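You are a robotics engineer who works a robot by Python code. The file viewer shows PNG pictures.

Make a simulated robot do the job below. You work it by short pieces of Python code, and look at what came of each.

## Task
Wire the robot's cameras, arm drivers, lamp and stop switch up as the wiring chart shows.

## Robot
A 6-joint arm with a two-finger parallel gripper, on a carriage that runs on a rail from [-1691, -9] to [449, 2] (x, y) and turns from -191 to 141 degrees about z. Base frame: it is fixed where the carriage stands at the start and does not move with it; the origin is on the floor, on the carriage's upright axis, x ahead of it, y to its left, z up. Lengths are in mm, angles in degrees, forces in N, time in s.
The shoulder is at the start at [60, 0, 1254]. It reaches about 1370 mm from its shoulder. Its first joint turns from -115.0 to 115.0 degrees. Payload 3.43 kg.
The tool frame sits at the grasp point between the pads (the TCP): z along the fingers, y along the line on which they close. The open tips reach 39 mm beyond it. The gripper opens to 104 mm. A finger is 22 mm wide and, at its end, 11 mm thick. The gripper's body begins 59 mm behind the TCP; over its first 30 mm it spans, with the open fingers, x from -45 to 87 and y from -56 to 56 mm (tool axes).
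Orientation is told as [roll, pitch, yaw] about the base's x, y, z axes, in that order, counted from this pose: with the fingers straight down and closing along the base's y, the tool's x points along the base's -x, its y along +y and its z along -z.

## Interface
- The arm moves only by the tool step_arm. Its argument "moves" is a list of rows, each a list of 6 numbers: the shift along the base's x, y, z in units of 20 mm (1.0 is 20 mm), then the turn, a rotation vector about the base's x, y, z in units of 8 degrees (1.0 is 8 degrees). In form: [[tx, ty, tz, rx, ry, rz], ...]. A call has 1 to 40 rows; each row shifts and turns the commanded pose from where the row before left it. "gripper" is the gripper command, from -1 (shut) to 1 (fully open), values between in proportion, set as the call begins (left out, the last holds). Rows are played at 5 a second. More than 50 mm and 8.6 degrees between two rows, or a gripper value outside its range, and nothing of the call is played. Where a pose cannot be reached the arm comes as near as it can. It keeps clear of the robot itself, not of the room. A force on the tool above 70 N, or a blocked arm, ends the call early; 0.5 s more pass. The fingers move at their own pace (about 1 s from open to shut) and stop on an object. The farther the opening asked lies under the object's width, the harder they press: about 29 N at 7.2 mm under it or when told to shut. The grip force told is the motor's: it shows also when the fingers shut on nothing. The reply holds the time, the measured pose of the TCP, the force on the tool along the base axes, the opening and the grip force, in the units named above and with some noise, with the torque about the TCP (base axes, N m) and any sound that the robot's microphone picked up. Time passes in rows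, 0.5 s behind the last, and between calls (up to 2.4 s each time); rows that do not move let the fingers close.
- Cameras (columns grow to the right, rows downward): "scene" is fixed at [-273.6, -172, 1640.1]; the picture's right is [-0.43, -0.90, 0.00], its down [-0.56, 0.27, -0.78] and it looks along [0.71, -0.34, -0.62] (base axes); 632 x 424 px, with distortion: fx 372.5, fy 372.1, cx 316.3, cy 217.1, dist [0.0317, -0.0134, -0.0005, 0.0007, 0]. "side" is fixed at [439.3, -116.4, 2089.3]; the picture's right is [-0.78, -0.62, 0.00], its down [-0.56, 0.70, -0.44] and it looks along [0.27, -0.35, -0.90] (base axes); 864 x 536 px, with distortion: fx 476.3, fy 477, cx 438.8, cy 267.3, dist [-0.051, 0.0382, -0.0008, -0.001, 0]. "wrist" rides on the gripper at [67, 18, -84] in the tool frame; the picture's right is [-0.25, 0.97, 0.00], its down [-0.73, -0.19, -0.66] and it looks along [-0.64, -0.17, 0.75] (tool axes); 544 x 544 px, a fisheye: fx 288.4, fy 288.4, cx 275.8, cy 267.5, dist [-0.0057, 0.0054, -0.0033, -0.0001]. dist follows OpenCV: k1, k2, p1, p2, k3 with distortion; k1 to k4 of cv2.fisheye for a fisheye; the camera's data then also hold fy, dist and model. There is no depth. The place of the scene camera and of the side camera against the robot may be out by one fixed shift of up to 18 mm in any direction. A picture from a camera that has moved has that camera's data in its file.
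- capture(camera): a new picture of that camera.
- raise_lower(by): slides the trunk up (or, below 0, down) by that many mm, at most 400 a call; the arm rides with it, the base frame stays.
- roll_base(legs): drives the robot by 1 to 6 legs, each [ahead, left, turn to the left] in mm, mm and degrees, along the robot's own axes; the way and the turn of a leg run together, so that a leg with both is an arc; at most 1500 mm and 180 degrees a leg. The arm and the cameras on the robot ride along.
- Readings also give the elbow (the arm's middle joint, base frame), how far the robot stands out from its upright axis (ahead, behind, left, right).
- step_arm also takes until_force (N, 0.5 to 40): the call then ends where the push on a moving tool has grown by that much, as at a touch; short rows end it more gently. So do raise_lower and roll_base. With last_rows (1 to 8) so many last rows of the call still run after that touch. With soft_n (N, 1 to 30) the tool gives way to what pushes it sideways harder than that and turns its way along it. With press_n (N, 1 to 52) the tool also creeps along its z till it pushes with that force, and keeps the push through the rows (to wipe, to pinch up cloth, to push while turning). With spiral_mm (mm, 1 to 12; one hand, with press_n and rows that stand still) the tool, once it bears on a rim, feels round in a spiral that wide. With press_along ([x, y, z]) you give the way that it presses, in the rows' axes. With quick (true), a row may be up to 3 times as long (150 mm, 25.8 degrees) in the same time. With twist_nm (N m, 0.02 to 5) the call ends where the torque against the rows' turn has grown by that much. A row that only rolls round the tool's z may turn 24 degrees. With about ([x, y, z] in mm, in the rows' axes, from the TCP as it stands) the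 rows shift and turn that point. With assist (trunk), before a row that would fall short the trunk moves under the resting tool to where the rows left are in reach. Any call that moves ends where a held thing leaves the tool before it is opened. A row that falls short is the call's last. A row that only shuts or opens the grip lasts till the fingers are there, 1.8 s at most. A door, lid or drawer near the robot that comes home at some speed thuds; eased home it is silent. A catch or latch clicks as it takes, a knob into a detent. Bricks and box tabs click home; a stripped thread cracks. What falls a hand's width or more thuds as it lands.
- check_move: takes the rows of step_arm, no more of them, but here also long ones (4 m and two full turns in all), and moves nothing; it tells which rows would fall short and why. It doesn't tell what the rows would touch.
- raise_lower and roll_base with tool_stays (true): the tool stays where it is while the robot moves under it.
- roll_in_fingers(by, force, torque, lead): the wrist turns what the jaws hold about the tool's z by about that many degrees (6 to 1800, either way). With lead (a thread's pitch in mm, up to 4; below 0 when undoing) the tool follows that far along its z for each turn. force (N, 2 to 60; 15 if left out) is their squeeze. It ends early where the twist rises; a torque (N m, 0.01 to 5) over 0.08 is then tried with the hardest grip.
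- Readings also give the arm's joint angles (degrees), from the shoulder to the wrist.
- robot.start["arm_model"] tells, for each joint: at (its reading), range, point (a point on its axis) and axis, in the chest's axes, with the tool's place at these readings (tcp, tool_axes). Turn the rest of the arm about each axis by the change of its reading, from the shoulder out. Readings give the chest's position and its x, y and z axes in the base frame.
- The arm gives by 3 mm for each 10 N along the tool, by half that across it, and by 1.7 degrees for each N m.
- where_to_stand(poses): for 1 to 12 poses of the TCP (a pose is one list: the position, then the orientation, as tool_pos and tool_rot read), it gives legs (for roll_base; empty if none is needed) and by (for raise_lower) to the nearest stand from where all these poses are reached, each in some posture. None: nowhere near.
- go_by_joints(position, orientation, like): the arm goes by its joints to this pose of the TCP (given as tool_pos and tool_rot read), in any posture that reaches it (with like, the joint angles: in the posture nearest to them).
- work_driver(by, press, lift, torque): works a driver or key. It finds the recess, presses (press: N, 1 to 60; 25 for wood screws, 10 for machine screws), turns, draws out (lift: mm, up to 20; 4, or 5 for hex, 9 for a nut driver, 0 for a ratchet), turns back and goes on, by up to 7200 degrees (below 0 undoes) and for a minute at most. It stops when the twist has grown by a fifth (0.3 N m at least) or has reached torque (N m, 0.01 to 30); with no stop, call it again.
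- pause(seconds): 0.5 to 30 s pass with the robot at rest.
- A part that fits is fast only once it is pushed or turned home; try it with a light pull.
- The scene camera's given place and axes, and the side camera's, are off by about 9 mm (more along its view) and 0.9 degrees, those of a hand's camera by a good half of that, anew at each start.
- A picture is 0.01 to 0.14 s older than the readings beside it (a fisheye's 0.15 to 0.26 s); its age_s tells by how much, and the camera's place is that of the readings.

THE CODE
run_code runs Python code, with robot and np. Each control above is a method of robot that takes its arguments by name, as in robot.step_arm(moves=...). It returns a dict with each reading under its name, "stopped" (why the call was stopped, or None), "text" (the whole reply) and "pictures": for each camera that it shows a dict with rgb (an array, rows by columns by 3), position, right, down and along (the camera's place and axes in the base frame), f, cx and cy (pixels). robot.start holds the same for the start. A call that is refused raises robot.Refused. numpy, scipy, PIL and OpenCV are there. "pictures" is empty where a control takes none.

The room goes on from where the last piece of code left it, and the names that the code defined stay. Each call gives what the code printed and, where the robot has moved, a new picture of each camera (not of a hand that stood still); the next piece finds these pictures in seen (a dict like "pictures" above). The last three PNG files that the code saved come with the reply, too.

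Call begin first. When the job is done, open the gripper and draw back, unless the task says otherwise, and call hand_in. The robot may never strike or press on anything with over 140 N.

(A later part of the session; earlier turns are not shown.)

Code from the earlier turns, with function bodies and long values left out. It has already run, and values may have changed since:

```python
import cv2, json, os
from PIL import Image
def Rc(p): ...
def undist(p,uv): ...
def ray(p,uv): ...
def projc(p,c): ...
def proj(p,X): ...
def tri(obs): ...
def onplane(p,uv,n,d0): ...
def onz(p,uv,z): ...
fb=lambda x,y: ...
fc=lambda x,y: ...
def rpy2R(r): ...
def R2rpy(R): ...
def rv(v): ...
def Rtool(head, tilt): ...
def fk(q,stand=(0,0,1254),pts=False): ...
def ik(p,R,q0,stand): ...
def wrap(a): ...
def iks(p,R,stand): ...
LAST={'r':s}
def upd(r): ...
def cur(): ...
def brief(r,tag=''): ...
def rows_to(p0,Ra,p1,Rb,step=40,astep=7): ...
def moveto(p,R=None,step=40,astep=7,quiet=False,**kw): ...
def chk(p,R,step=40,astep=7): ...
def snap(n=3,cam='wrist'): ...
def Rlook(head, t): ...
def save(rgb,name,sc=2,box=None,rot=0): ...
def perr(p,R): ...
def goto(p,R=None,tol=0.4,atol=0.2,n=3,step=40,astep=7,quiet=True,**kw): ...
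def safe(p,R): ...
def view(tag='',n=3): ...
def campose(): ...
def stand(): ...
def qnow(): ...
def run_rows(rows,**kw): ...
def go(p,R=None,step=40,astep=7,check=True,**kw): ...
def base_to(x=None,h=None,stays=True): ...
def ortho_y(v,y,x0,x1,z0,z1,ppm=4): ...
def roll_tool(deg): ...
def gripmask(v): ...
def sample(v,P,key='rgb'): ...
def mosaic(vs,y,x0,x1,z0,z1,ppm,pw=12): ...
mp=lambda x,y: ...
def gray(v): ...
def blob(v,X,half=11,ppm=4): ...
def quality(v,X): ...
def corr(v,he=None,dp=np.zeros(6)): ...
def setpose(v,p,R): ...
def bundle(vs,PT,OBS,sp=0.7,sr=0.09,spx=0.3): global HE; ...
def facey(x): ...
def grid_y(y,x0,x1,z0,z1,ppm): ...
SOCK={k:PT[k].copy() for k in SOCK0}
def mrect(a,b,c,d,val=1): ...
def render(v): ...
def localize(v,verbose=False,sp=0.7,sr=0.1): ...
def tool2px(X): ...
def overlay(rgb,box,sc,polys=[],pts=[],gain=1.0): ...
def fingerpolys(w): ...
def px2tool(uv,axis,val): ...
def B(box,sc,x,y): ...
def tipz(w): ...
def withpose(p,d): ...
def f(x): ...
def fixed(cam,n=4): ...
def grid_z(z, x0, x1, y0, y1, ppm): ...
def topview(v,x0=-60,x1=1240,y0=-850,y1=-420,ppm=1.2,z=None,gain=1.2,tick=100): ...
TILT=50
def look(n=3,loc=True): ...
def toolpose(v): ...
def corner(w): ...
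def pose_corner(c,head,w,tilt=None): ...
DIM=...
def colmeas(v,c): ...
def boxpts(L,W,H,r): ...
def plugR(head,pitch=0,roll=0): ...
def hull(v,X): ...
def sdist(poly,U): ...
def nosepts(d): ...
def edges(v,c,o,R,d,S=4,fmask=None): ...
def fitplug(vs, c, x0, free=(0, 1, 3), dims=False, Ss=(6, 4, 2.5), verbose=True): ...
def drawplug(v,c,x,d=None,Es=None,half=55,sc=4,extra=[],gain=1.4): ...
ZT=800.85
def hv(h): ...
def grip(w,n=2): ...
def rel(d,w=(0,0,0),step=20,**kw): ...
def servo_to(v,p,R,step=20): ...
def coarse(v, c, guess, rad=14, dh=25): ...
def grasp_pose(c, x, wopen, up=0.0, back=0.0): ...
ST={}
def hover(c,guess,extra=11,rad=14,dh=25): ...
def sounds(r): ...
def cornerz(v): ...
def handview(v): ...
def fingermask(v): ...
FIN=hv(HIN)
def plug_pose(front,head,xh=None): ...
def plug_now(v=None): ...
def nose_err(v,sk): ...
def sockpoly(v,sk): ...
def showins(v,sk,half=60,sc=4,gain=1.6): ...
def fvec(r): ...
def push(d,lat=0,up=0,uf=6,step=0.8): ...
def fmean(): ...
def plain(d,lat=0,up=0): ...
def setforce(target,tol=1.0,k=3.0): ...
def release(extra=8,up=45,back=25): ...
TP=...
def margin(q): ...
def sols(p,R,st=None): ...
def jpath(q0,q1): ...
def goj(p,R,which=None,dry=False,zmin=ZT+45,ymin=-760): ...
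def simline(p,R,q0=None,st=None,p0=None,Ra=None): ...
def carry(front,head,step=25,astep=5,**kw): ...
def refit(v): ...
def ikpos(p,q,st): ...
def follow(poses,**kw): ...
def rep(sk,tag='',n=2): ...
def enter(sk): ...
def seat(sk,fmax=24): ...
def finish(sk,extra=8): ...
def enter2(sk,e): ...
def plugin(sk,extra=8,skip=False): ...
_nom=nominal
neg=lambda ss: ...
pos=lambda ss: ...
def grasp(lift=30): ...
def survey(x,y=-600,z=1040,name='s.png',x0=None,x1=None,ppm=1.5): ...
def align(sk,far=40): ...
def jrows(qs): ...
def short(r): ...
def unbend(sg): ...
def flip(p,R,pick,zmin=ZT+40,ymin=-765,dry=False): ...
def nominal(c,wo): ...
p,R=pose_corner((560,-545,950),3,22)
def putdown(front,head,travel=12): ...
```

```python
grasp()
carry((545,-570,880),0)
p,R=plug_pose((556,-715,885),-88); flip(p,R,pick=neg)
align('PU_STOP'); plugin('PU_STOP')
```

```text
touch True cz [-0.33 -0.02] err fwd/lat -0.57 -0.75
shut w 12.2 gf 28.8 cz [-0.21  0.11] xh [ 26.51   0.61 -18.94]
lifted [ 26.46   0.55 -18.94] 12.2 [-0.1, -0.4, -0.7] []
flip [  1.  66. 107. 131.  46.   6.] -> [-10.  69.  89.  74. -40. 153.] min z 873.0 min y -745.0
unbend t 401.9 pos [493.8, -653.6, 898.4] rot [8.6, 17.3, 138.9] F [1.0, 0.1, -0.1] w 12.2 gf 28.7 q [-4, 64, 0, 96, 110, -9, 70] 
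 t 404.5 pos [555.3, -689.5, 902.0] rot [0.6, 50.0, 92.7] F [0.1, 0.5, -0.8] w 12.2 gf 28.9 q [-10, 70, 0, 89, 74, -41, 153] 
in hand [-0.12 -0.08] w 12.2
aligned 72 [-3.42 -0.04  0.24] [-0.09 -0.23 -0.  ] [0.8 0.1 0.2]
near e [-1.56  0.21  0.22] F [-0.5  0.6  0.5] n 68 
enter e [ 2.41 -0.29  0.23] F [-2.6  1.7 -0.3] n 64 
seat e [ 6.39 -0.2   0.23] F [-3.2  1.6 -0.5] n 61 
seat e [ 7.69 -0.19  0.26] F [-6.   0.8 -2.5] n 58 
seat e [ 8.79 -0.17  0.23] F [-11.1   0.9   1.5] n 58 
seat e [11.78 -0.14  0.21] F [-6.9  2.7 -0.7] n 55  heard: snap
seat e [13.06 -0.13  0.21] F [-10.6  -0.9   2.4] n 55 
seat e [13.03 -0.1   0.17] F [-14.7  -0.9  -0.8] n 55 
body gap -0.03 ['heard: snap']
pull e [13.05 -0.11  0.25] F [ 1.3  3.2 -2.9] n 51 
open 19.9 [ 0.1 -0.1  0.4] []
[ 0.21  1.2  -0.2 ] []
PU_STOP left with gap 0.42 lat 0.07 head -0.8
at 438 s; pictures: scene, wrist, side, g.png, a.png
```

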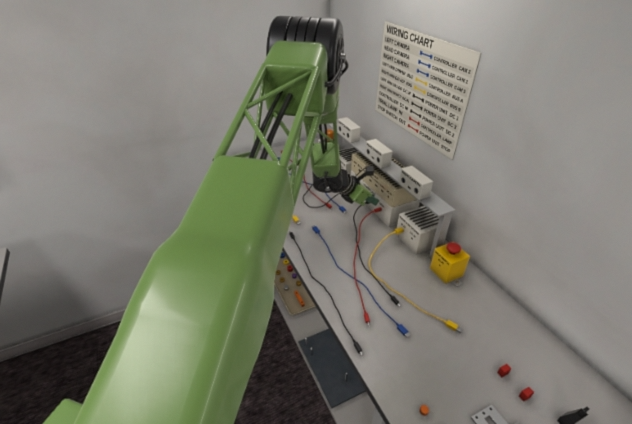

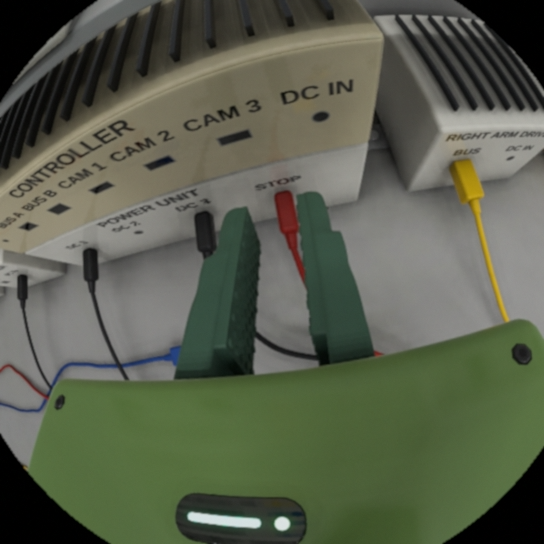

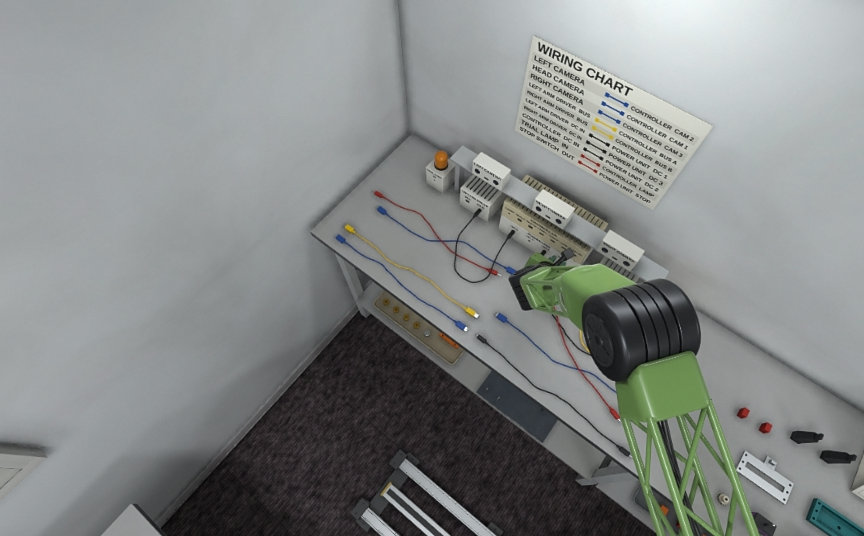

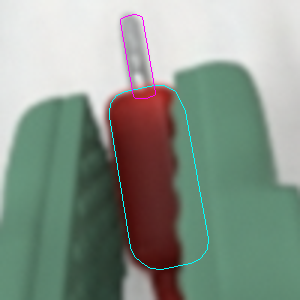

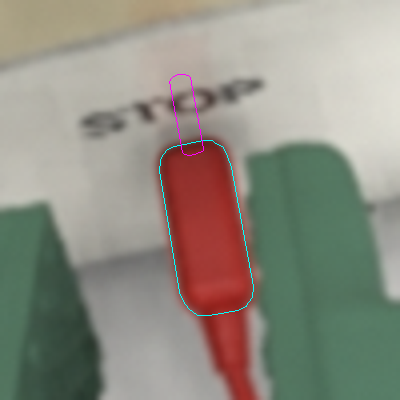

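```python
go([560,-680,940]); go([570,-580,950])
p,R=pose_corner((575,-490,890),0,22); flip(p,R,pick=pos)
x=hover('k',(612,-490,0)); os.rename('a.png','b.png')
grasp()
carry((640,-540,890),0)
p,R=plug_pose((661,-715,885),-88); flip(p,R,pick=neg)
align('DC2'); plugin('DC2')
```

```text
flip [-17.  64.  97.  80. -44. 156.] -> [ -6.  65. 110. 139.  46.   4.] min z 890.0 min y -635.0
unbend t 443.8 pos [603.9, -507.9, 936.8] rot [-14.5, 19.3, 131.6] F [-0.3, -0.5, 0.5] w 19.9 gf 0.0 q [-11, 61, 0, 99, 104, 9, 91] 
 t 446.3 pos [561.9, -493.1, 913.5] rot [-0.1, 50.1, 179.7] F [0.6, 0.1, 0.6] w 19.9 gf 0.0 q [-6, 65, 0, 110, 140, 46, 4] 
fit k [ 612.67 -488.55  806.5    -2.32    0.      0.  ] {} n [70] med 0.2
fit k [ 611.83 -489.41  806.5    -1.41    0.      0.  ] {} n [76] med 0.2
 t 449.5 pos [579.8, -486.3, 842.4] rot [-0.4, 49.8, 177.3] F [-0.7, 0.2, 0.1] w 22.1 gf 0.1 q [-8, 71, 0, 106, 144, 48, 3] 
touch True cz [ 0.45 -0.04] err fwd/lat 0.09 0.23
shut w 11.9 gf 28.7 cz [ 0.41 -0.17] xh [ 27.09   0.4  -18.94]
lifted [ 27.05   0.31 -18.94] 11.9 [0.1, -0.6, -0.8] []
flip [ -5.  67. 100. 133.  40.  13.] -> [-14.  74.  74.  90. -40. 136.] min z 878.0 min y -745.0
unbend t 461.4 pos [591.5, -634.2, 898.7] rot [8.1, 22.0, 142.4] F [-0.4, 0.3, 0.5] w 11.9 gf 28.9 q [-8, 66, 0, 88, 114, -10, 68] 
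 t 463.6 pos [659.9, -689.3, 905.3] rot [-0.4, 50.4, 92.0] F [0.2, -1.2, -0.4] w 11.9 gf 28.8 q [-14, 74, 0, 74, 89, -40, 136] 
in hand [-0.1   0.15] w 11.9
aligned 80 [-4.05 -0.23 -0.66] [-0.02 -0.01 -0.07] [ 0.7 -0.   0.3]
near e [-1.78 -0.27 -0.8 ] F [ 0.4 -0.9 -0.6] n 79 
near e [-0.88 -0.7   0.09] F [-0.4  0.6  0.6] n 79 
near e [-0.46  0.21  0.07] F [ 0.7  0.1 -0.9] n 80 
enter e [ 1.43 -0.06 -0.25] F [-2.2 -0.8 -0.7] n 76 
seat e [ 3.3  -0.08 -0.25] F [-5.  -1.3 -0.8] n 75 
seat e [ 4.51 -0.05 -0.23] F [-9.1 -3.6 -2.8] n 79 
seat e [ 5.62 -0.02 -0.25] F [-13.5  -5.   -1.4] n 78 
seat e [ 8.06 -0.04 -0.25] F [-9.4 -1.3 -2.4] n 77  heard: snap
seat e [ 9.47 -0.04 -0.27] F [-10.   -0.1  -1.6] n 75 
seat e [ 9.5  -0.03 -0.29] F [-15.8  -0.8  -0.6] n 74 
body gap -0.0 ['heard: snap']
pull e [ 9.53 -0.08 -0.22] F [ 1.8  3.  -1. ] n 74 
open 20.0 [0.  0.8 0.4] []
[-0.  -0.1 -1.2] []
DC2 left with gap 0.21 lat 0.16 head 0.8
at 499 s; pictures: scene, wrist, side, b.png, g.png, a.png
```

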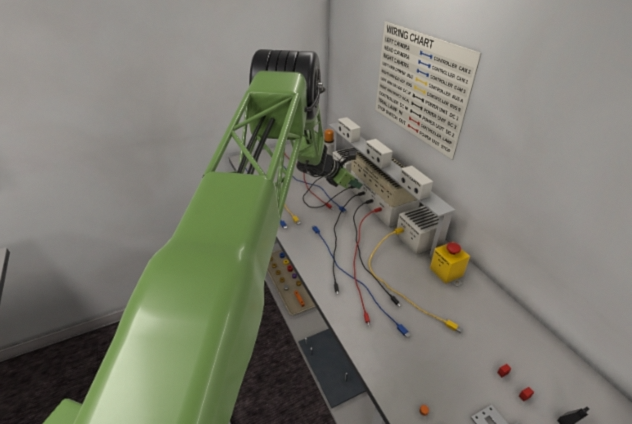

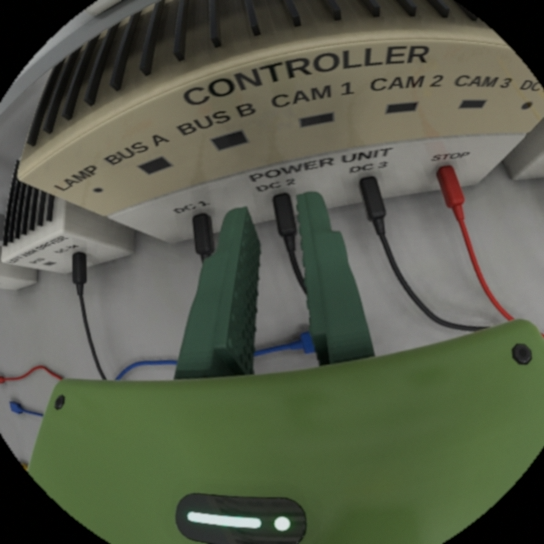

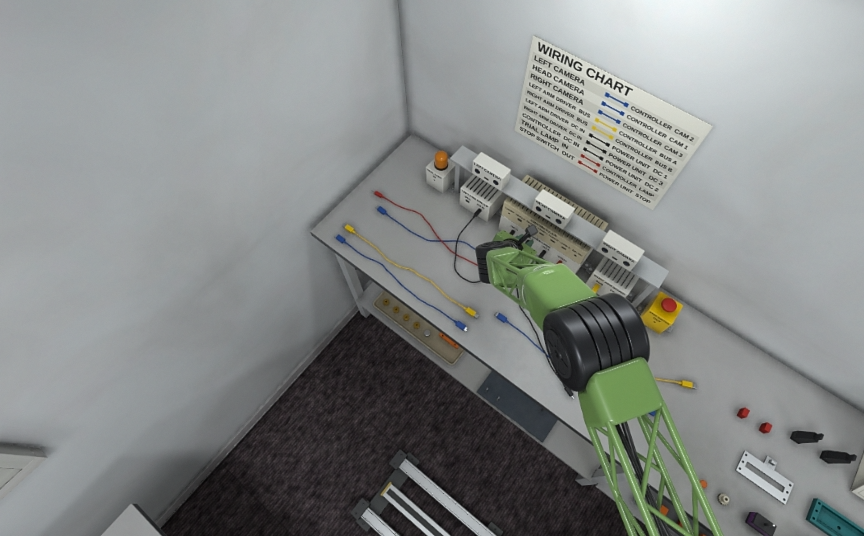

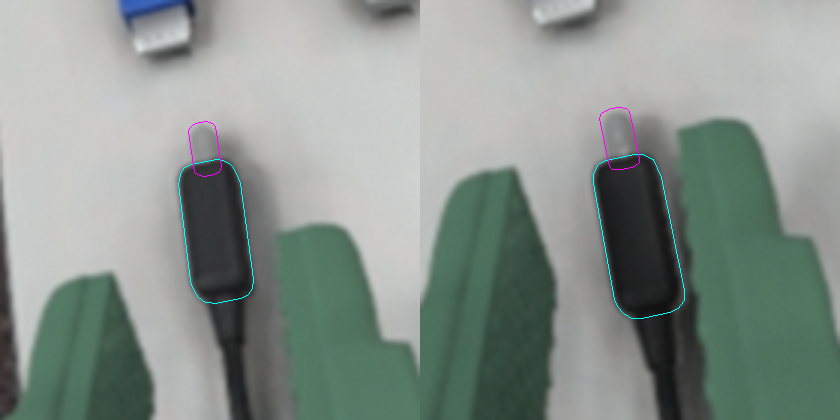

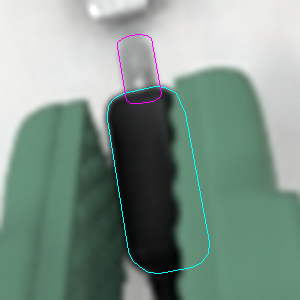

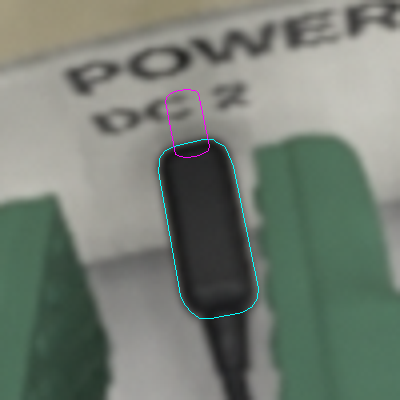

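```python
go([640,-680,950]); go([560,-620,1000])
flip([380,-600,1020],Rtool(-90,TILT),pick=pos)
survey(340,-590,1020,x0=0,x1=760,ppm=1.8)
```

```text
flip [-15.  61.  97.  80. -42. 151.] -> [  -9.   55.  119. -121.   47.   -6.] min z 960.0 min y -675.0
unbend t 507.9 pos [446.6, -585.7, 995.1] rot [10.1, -3.2, -118.9] F [-0.5, -0.9, -0.4] w 20.0 gf 0.1 q [-3, 54, 0, 106, -6, 10, 84] 
 t 514.3 pos [377.5, -600.4, 1017.4] rot [0.5, 50.2, 90.5] F [0.2, 0.1, 0.5] w 20.0 gf 0.1 q [-9, 55, 0, 120, -122, 48, -6]
at 516 s; pictures: scene, wrist, side, s.png
```

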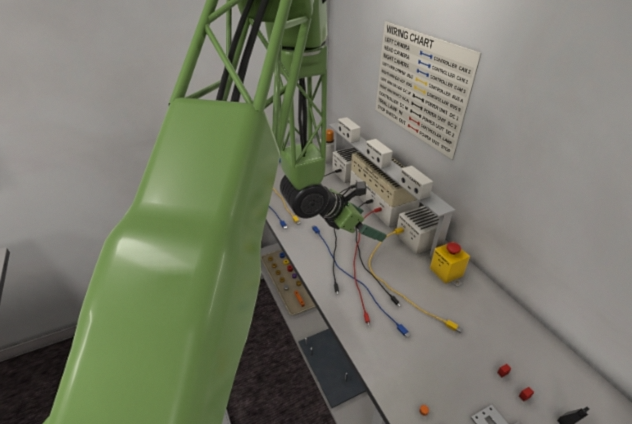

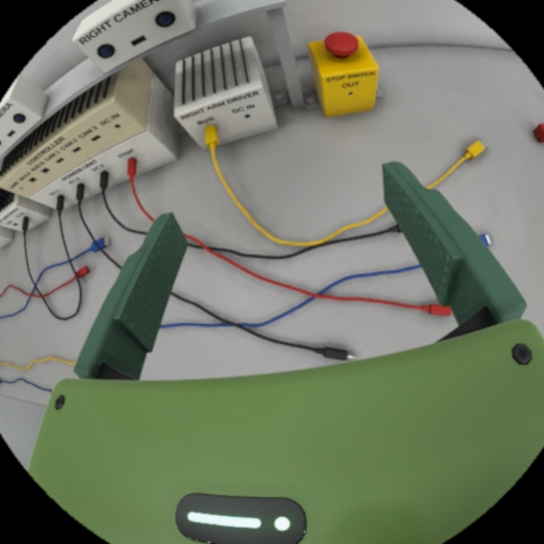

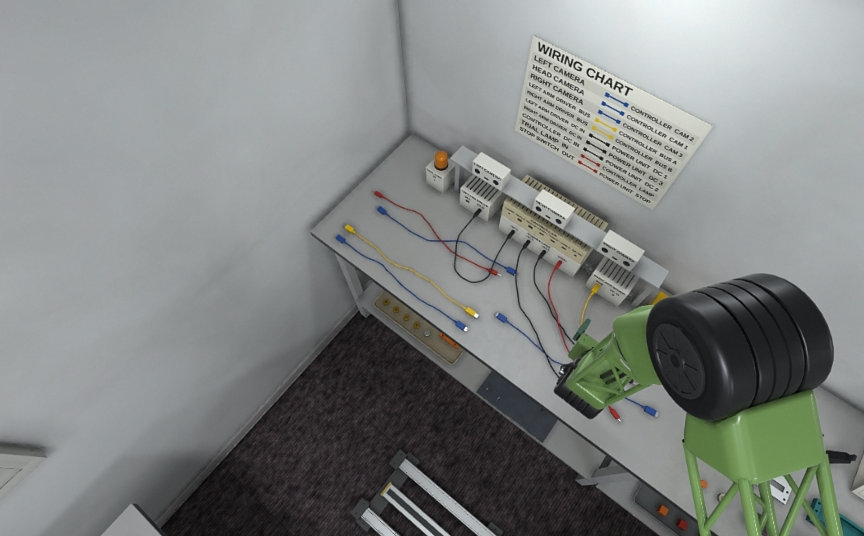

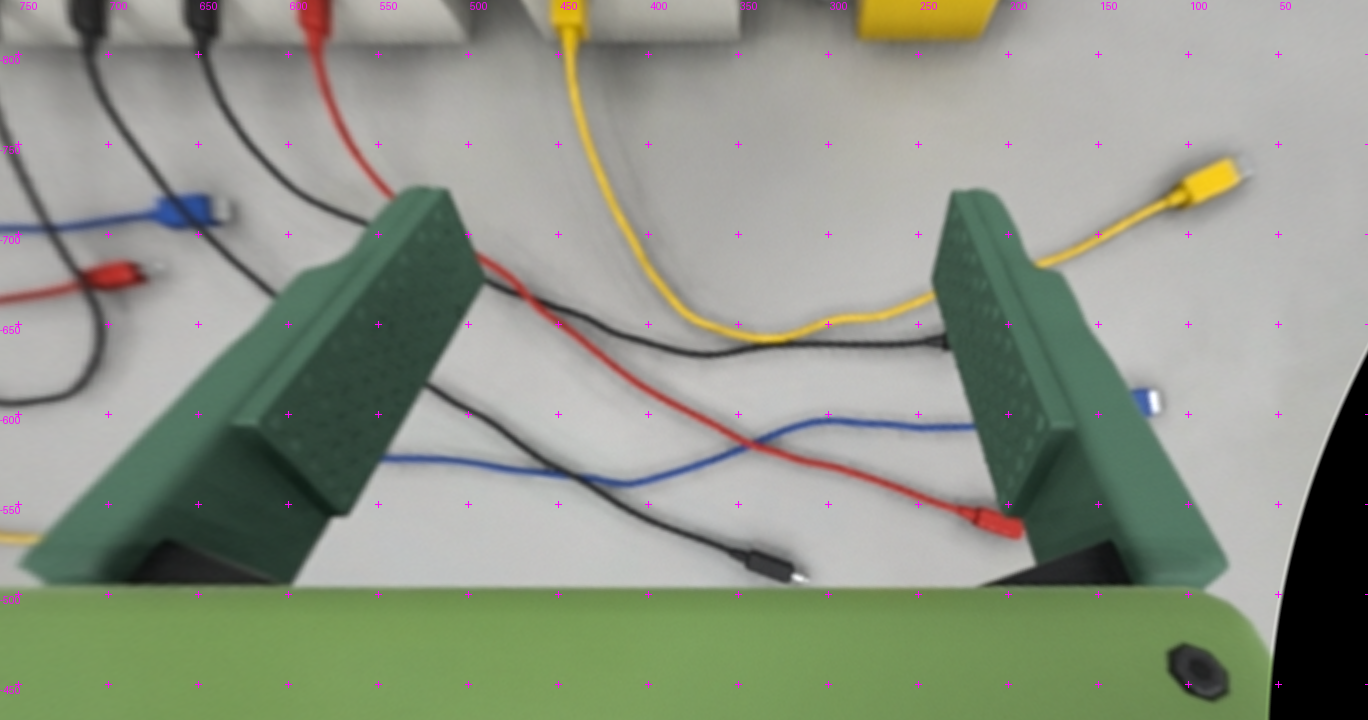

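```python
grip(26,1)
p,R=pose_corner((130,-705,880),207,22); go(p,R); brief(LAST['r'])
x=hover('y',(75,-736,207)); os.rename('a.png','b.png')
grasp()
```

```text
t 519.4 pos [136.8, -698.4, 902.7] rot [0.3, 49.8, 27.2] F [-0.3, -0.3, -0.4] w 26.1 gf 0.0 q [8, 66, 0, 108, -74, 51, -8] 
fit y [  80.57 -731.62  807.25  205.83    0.      0.  ] {} n [61] med 0.15
fit y [  80.59 -731.94  807.25  206.17    0.      0.  ] {} n [96] med 0.41
 t 522.6 pos [110.2, -716.0, 842.8] rot [0.3, 49.9, 26.2] F [-0.4, 0.7, -1.0] w 26.1 gf 0.0 q [10, 71, 0, 105, -77, 51, -5] 
touch True cz [0.78 0.07] err fwd/lat 0.55 1.42
shut w 15.3 gf 28.9 cz [1.17 0.81] xh [ 27.6   -0.39 -18.83]
lifted [ 27.62  -0.54 -18.83] 15.3 [1.2, -0.8, 0.1] []
at 530 s; pictures: scene, wrist, side, b.png, g.png
```

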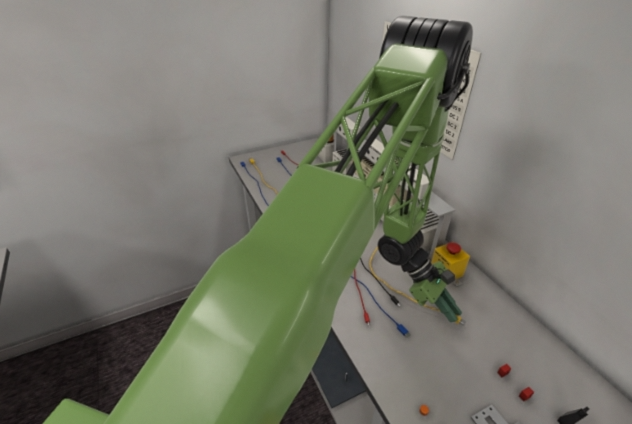

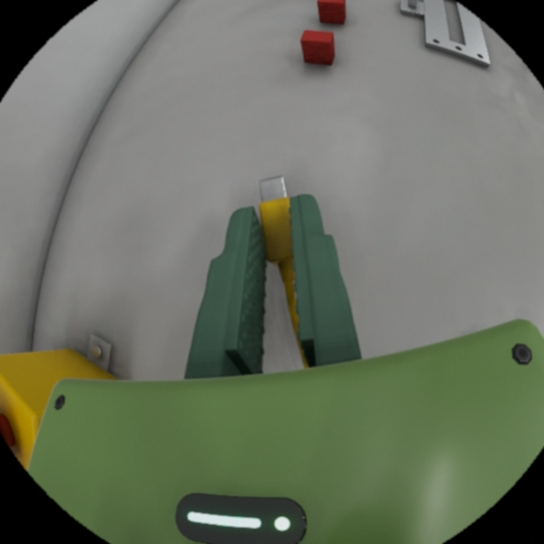

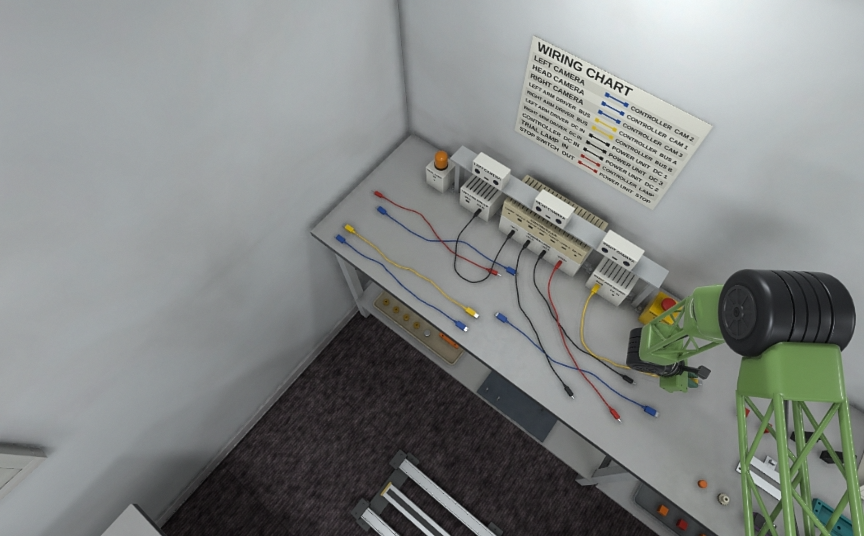

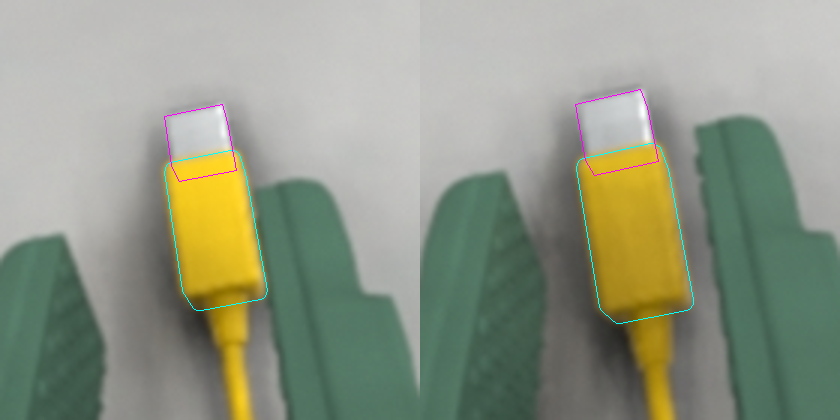

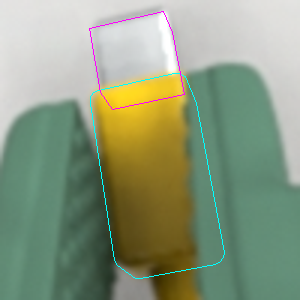

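```python
def swing(wps,anchor=None,uf=4,ymin=-775):
    for front,head in wps:
        p,R=plug_pose(front,head); X=TP@R.T+p
        if anchor is not None:
            a=SOCK[anchor]-FIN*38; b=np.array(front)-hv(head)*38
            if np.linalg.norm(a-b)>385: raise RuntimeError('too far for the cord %d'%np.linalg.norm(a-b))
        if X[:,1].min()<ymin: raise RuntimeError('too near the devices')
        go(p,R,step=20,astep=5,until_force=uf); print(np.round(front),head,'q',np.round(qnow()),'F',LAST['r']['ft_force'],*sounds(LAST['r']))
swing([((120,-680,930),185),((220,-560,990),145),((380,-480,1010),95),((540,-500,1000),45),((640,-580,980),5)],'RD_BUS')
p,R=plug_pose((671,-710,945),-88); flip(p,R,pick=neg)
align('BUS_B')
```

```text
[ 120 -680  930] 185 q [  8.  63. 103. -49.  58. -13.] F [1.2, 0.2, 0.6]
[ 220 -560  990] 145 q [  4.  60.  98. -11.  71.  -5.] F [0.6, -0.3, 0.5]
[ 380 -480 1010] 95 q [ 4. 59. 96. 30. 71. 16.] F [0.5, 0.0, -0.4]
[ 540 -500 1000] 45 q [ 2. 59. 99. 72. 54. 28.] F [0.3, 0.0, 0.4]
[ 640 -580  980] 5 q [ -2.  61.  98. 115.  38.  25.] F [0.2, -0.4, -0.6]
flip [ -2.  61.  98. 115.  38.  25.] -> [-14.  70.  75.  94. -41. 131.] min z 940.0 min y -739.0
unbend t 562.0 pos [596.4, -657.2, 977.4] rot [10.3, 25.6, 146.7] F [0.1, 0.8, -0.8] w 15.1 gf 28.9 q [-8, 61, 0, 89, 111, -10, 66] 
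 t 564.2 pos [671.8, -682.9, 966.6] rot [0.4, 50.0, 92.1] F [-0.5, -0.6, 0.1] w 15.1 gf 29.3 q [-15, 70, 0, 75, 95, -41, 130] 
in hand [-0.15  0.4 ] w 15.1
aligned 73 [-3.6   0.81  0.22] [ 0.07 -0.11  0.31] [ 0.3  0.1 -0.5]
at 570 s; pictures: scene, wrist, side
```

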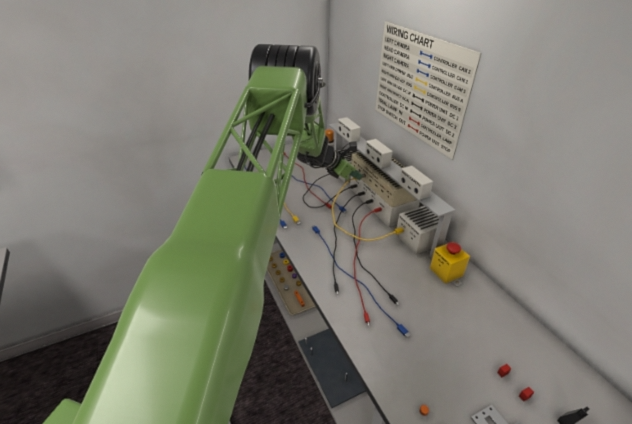

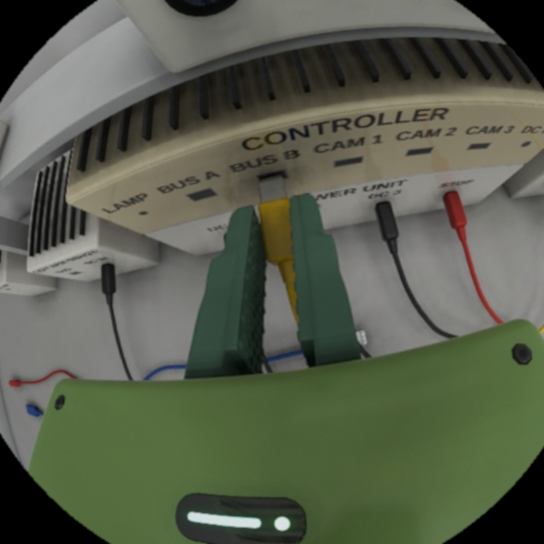

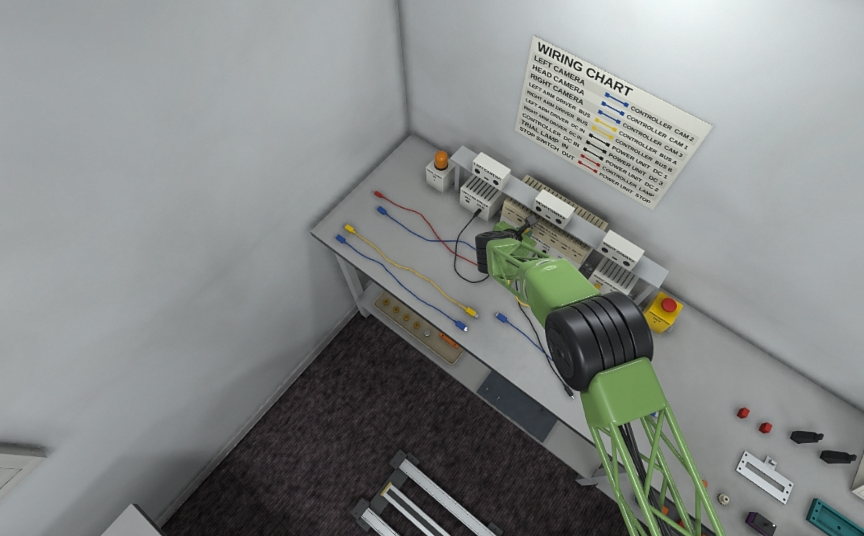

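```python
plugin('BUS_B')
```

```text
near e [-1.49  0.39  0.1 ] F [-0.2 -1.2  0.2] n 70 stop
enter e [-0.87  0.11  0.67] F [-0.5  0.5  2.3] n 68 stop
enter2 e [ 0.06 -0.01  0.68] F [-2.5  0.   2.4] n 69 
enter2 e [ 1.69 -0.09  0.76] F [-5.  -0.6 -2.1] n 66 
seat e [4.39 0.01 0.71] F [-5.  -2.6  1.7] n 70 
seat e [5.38 0.03 0.72] F [-10.   -1.1  -0.1] n 64 
seat e [5.92 0.1  0.72] F [-11.4  -4.4   1. ] n 59 
seat e [9.56 0.04 0.72] F [-10.1  -0.8   0.8] n 59  heard: snap
seat e [10.43  0.03  0.71] F [-12.9  -1.1   2.8] n 57 
body gap 0.57 ['heard: snap']
pull e [10.37  0.02  0.71] F [1.7 1.5 3.8] n 60 
open 22.9 [-0.2  0.8  0.6] []
[ 0.4 -0.5  0.3] []
BUS_B left with gap 0.77 lat 0.49 head 2.7
at 599 s; pictures: scene, wrist, side, a.png
```

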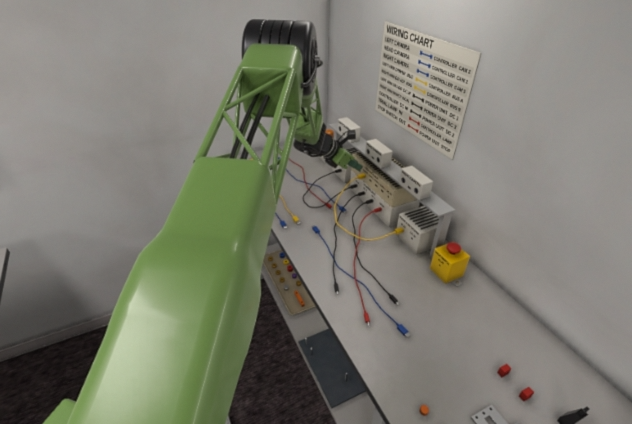

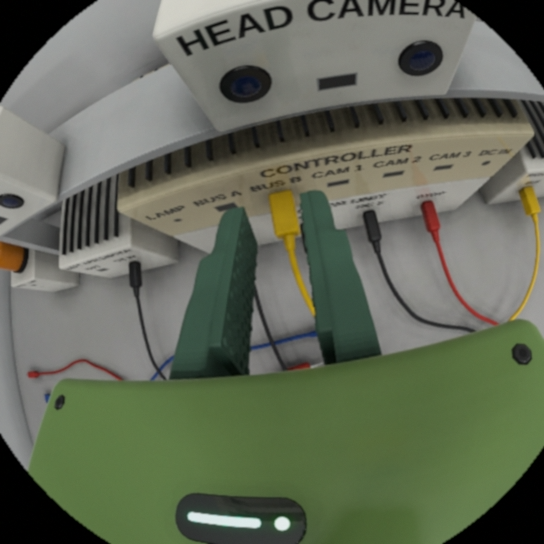

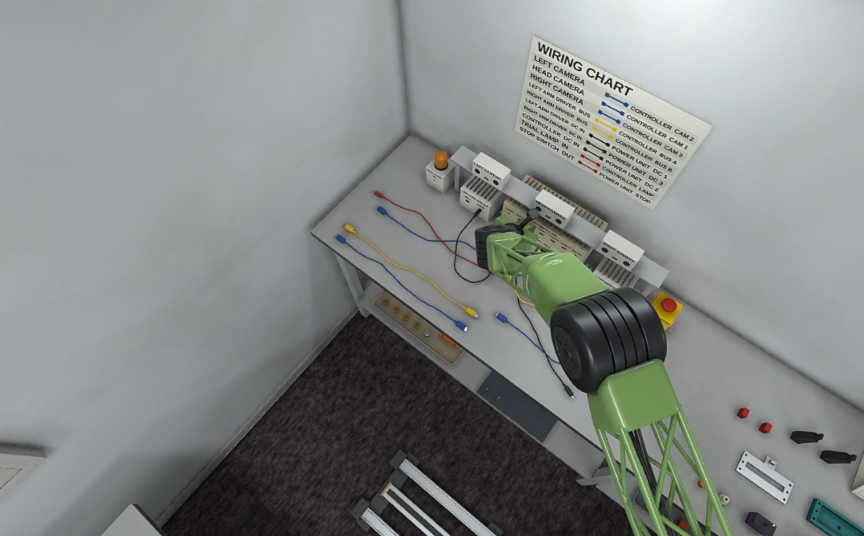

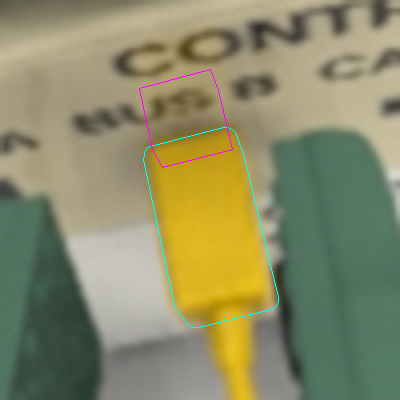

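```python
def seat(sk,fmax=24):
    NL=DIM[ST['c']]['NL']; e=nose_err(ST['v'],sk)[0]; moved=9
    for i in range(16):
        f=ST['f']; snapped=any('snap' in h or 'click' in h for h in ST['heard'])
        if snapped and ((f[0]<-12 and moved<0.2) or f[0]<-18): break
        if f[0]<-fmax: break
        push((1.5 if snapped and f[0]<-10 else 2) if (f[0]<-7 or snapped) else 3,float(np.clip(f[1]/6,-.6,.6)) if abs(f[1])>2 else 0,float(np.clip(f[2]/6,-.6,.6)) if abs(f[2])>2 else 0,uf=10); e2=rep(sk,'seat'); moved=e2[0]-e[0]; e=e2
    print('body gap',round(NL-e[0],2),ST['heard']); return NL-e[0],snapped
go([660,-680,1000]); go([540,-620,1010])
p,R=pose_corner((290,-630,960),185,22); flip(p,R,pick=pos)
x=hover('k',(205,-642,181)); os.rename('a.png','b.png')
grasp()
```

```text
flip [-14.  60.  99.  78. -42. 153.] -> [ -2.  63.  94. -37.  67. -18.] min z 952.0 min y -704.0
unbend t 606.2 pos [448.8, -572.7, 989.8] rot [5.3, 12.5, -171.2] F [0.7, 0.2, 0.7] w 22.9 gf 0.0 q [-2, 54, 0, 108, 45, 9, 86] 
 t 612.3 pos [303.3, -632.5, 985.1] rot [-0.5, 49.7, 4.6] F [-0.6, 0.0, -0.6] w 22.9 gf 0.1 q [-2, 63, 0, 94, -37, 67, -18] 
fit k [ 214.84 -641.01  806.5   183.77    0.      0.  ] {} n [47] med 0.07
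fit k [ 216.38 -640.56  806.5   184.31    0.      0.  ] {} n [82] med 0.35
 t 615.9 pos [246.1, -638.3, 843.1] rot [0.2, 50.2, 3.4] F [-0.1, 0.0, -0.7] w 22.9 gf 0.2 q [1, 73, 0, 93, -41, 60, -12] 
touch True cz [ 0.17 -0.92] err fwd/lat -0.18 0.86
shut w 11.8 gf 28.8 cz [ 0.24 -0.94] xh [ 26.83   0.34 -18.82]
lifted [ 26.77   0.32 -18.82] 11.8 [-0.4, -0.6, 0.7] []
at 624 s; pictures: scene, wrist, side, b.png, g.png
```

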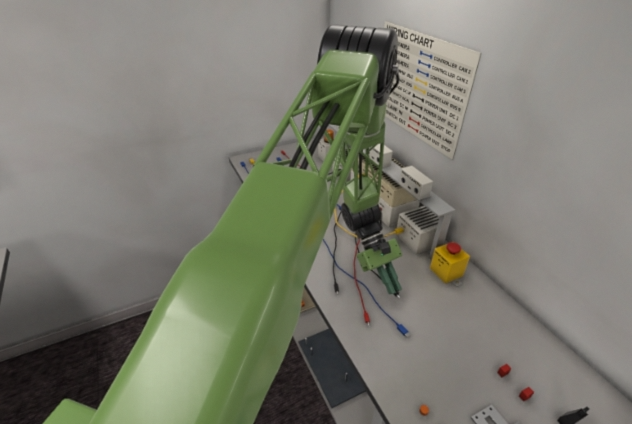

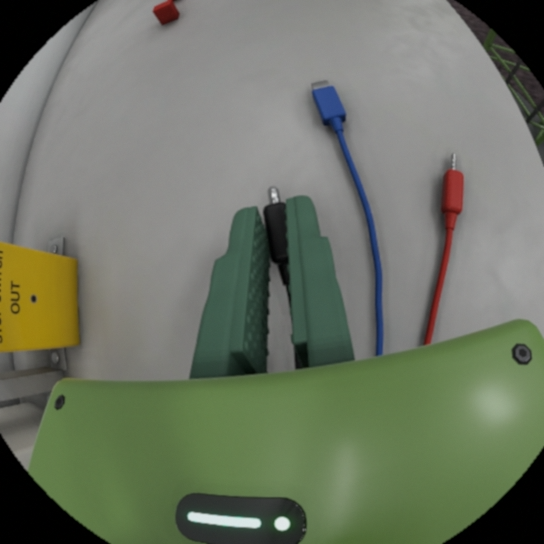

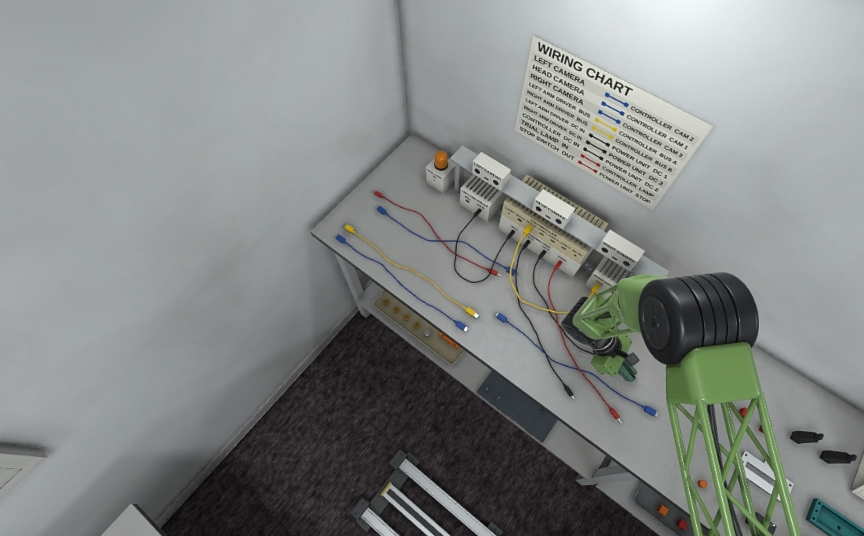

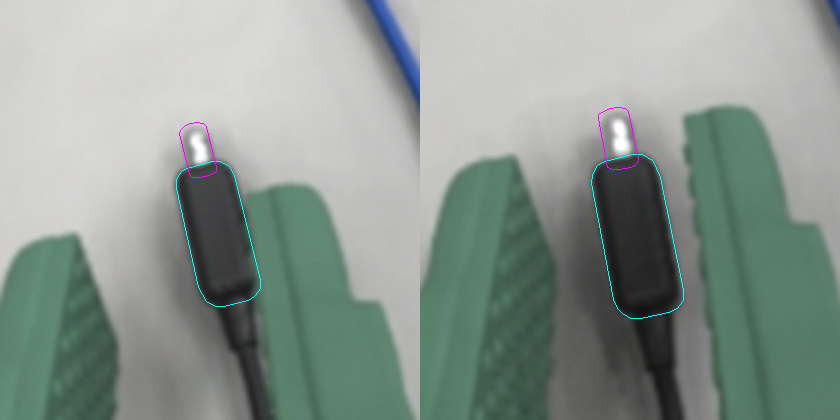

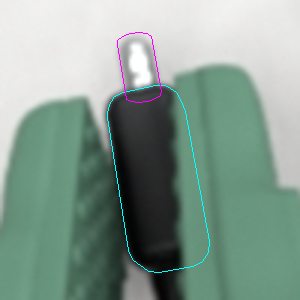

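```python
swing([((280,-660,860),215),((360,-715,862),262)],'DC3')
align('RD_DC'); plugin('RD_DC')
```

```text
[ 280 -660  860] 215 q [ -4.  69. 100. -66.  54. -14.] F [0.9, -0.2, -0.5]
[ 360 -715  862] 262 q [  -3.   68.  108. -120.   48.   -5.] F [-0.3, 0.0, 0.0]
in hand [ 0.06 -0.06] w 11.8
aligned 39 [-3.69 -0.79 -0.08] [-0.25 -0.02 -0.07] [-0.6 -1.1 -1.1]
near e [-1.7   0.98 -0.21] F [ 0.1 -0.4 -0.7] n 35 
near e [-1.69  1.   -0.17] F [0.1 0.3 0.3] n 37 
near e [-1.21 -0.34 -0.21] F [-0.2 -0.4 -0.1] n 35 
enter e [ 2.19 -0.05  0.09] F [-4.6  3.5 -0.4] n 32 
seat e [3.63 0.02 0.08] F [-7.3  0.8  2.2] n 31 
seat e [4.54 0.04 0.07] F [-9.5 -1.3  2.2] n 28 
seat e [7.96 0.   0.09] F [-9.3  3.  -4.2] n 25  heard: snap
seat e [9.25 0.02 0.09] F [-10.7  -0.4  -0.1] n 24 
seat e [9.27 0.04 0.09] F [-14.2  -2.8   2.3] n 26 
body gap 0.23 ['heard: snap']
pull e [9.31 0.06 0.11] F [ 2.  -1.6  0.7] n 26 
open 20.2 [-0.31 -0.9   0.5 ] []
[ 0.7 -0.   0. ] []
RD_DC left with gap 0.12 lat 0.06 head 0.2
at 660 s; pictures: scene, wrist, side, a.png
```

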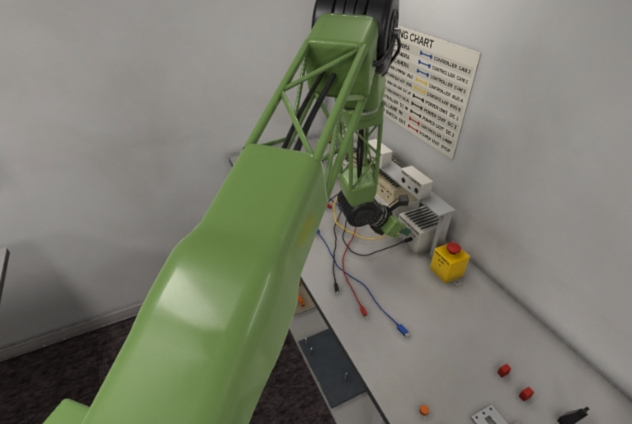

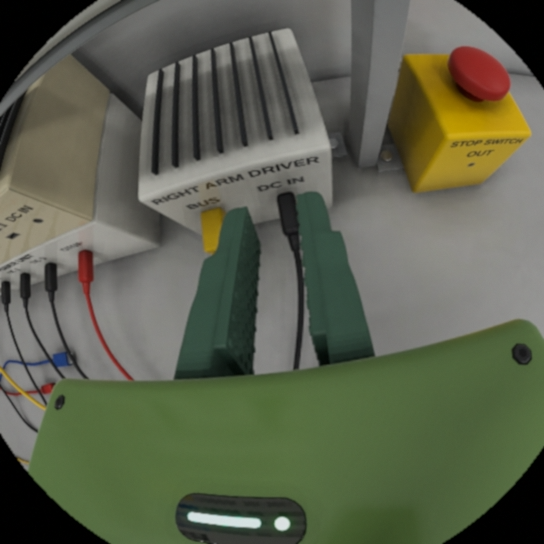

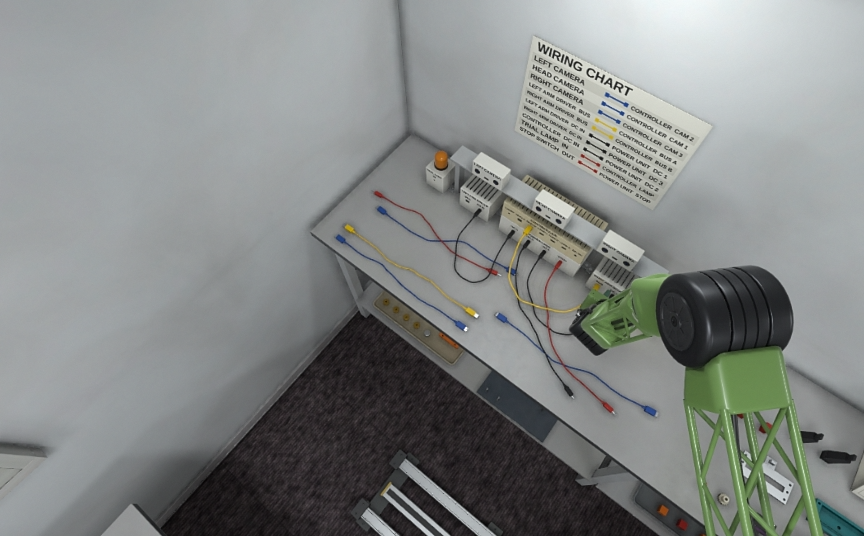

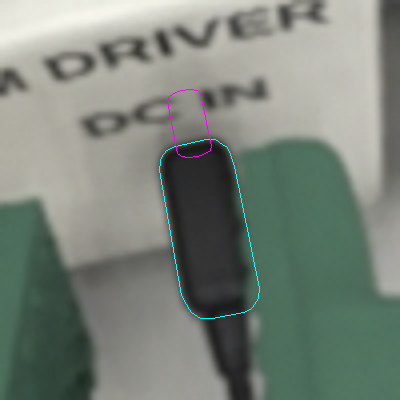

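```python
def sideguess(c,px,head,cam='side'):
    sv=fixed(cam,3); sv['ok']=np.ones(sv['rgb'].shape[:2],bool); cen=onz(sv,px,ZT+6); g=cen+hv(head)*13
    x=coarse(sv,c,(g[0],g[1],head),rad=12,dh=36); print('guess',x[[0,1,3]]); return (x[0],x[1],x[3])
g=sideguess('r',(609,408),175)
go([370,-660,930])
p,R=pose_corner(np.r_[np.array(g[:2])-hv(g[2])[:2]*50,890],g[2],22); go(p,R); brief(LAST['r'])
x=hover('r',g); os.rename('a.png','b.png')
grasp()
```

```text
guess [ 214.96 -541.78  172.  ]
 t 665.1 pos [274.7, -548.6, 911.1] rot [0.1, 49.9, -8.2] F [-0.3, 0.4, -0.1] w 20.2 gf 0.1 q [-3, 67, 0, 99, -28, 62, -9] 
fit r [ 214.59 -541.1   806.4   171.7     0.      0.  ] {} n [68] med 0.24
fit r [ 215.57 -540.81  806.4   171.13    0.      0.  ] {} n [80] med 0.39
 t 667.8 pos [247.6, -545.8, 842.2] rot [0.2, 50.1, -8.2] F [0.9, 0.4, 0.1] w 21.8 gf 0.0 q [-2, 72, 0, 99, -30, 58, -6] 
touch True cz [0.06 0.09] err fwd/lat 0.17 1.3
shut w 12.2 gf 28.8 cz [ 0.74 -0.29] xh [ 27.67   0.25 -19.01]
lifted [ 27.63   0.17 -19.01] 12.2 [0.9, 0.0, -0.5] []
at 675 s; pictures: scene, wrist, side, b.png, g.png
```

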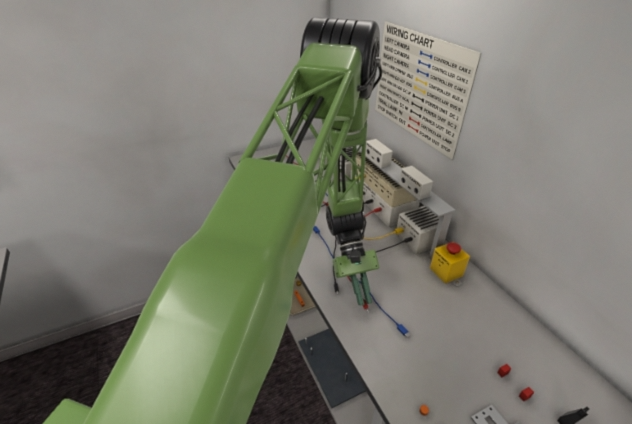

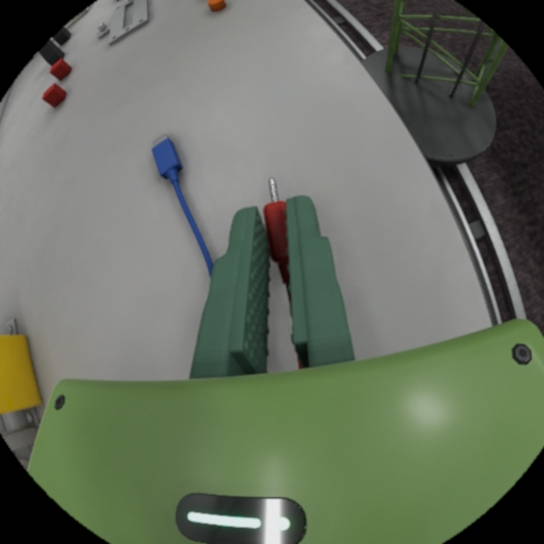

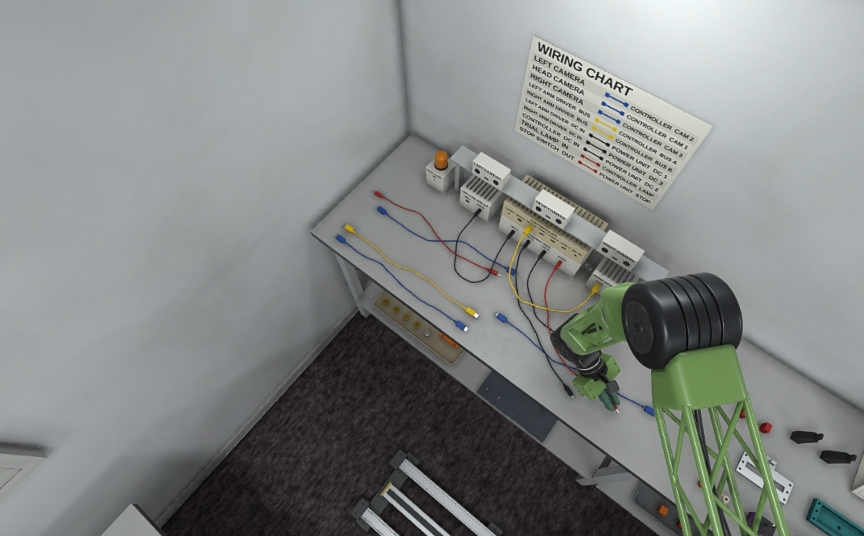

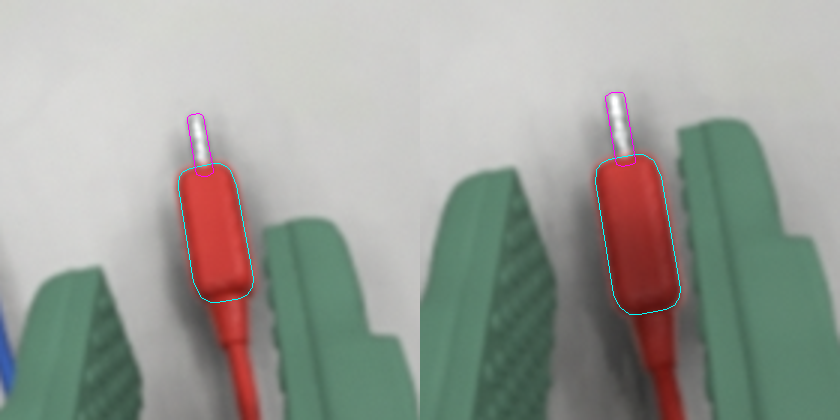

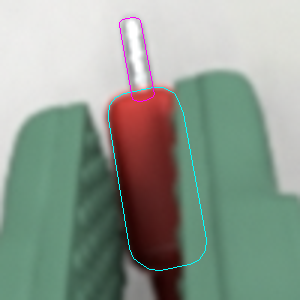

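```python
swing([((245,-620,870),205),((250,-715,862),262)],'PU_STOP')
align('SW_OUT'); v=ST['v']; print(v['sd'],v['dp'])
Image.fromarray(showins(v,'SW_OUT',sc=5,half=60)).save('a.png')
```

```text
[ 245 -620  870] 205 q [ -4.  68. 103. -59.  54. -10.] F [0.5, -0.9, -0.3]
[ 250 -715  862] 262 q [   3.   67.  118. -132.   53.    5.] F [0.3, 0.7, -0.3]
in hand [-0.04 -0.04] w 12.2
aligned 20 [-3.94  0.59  0.55] [-0.04 -0.1   0.16] [-0.7 -0.8 -0.7]
[0.13 0.2  0.2 ] [ 0.14  0.07  0.63 -0.03  0.08  0.02]
at 688 s; pictures: scene, wrist, side, a.png
```

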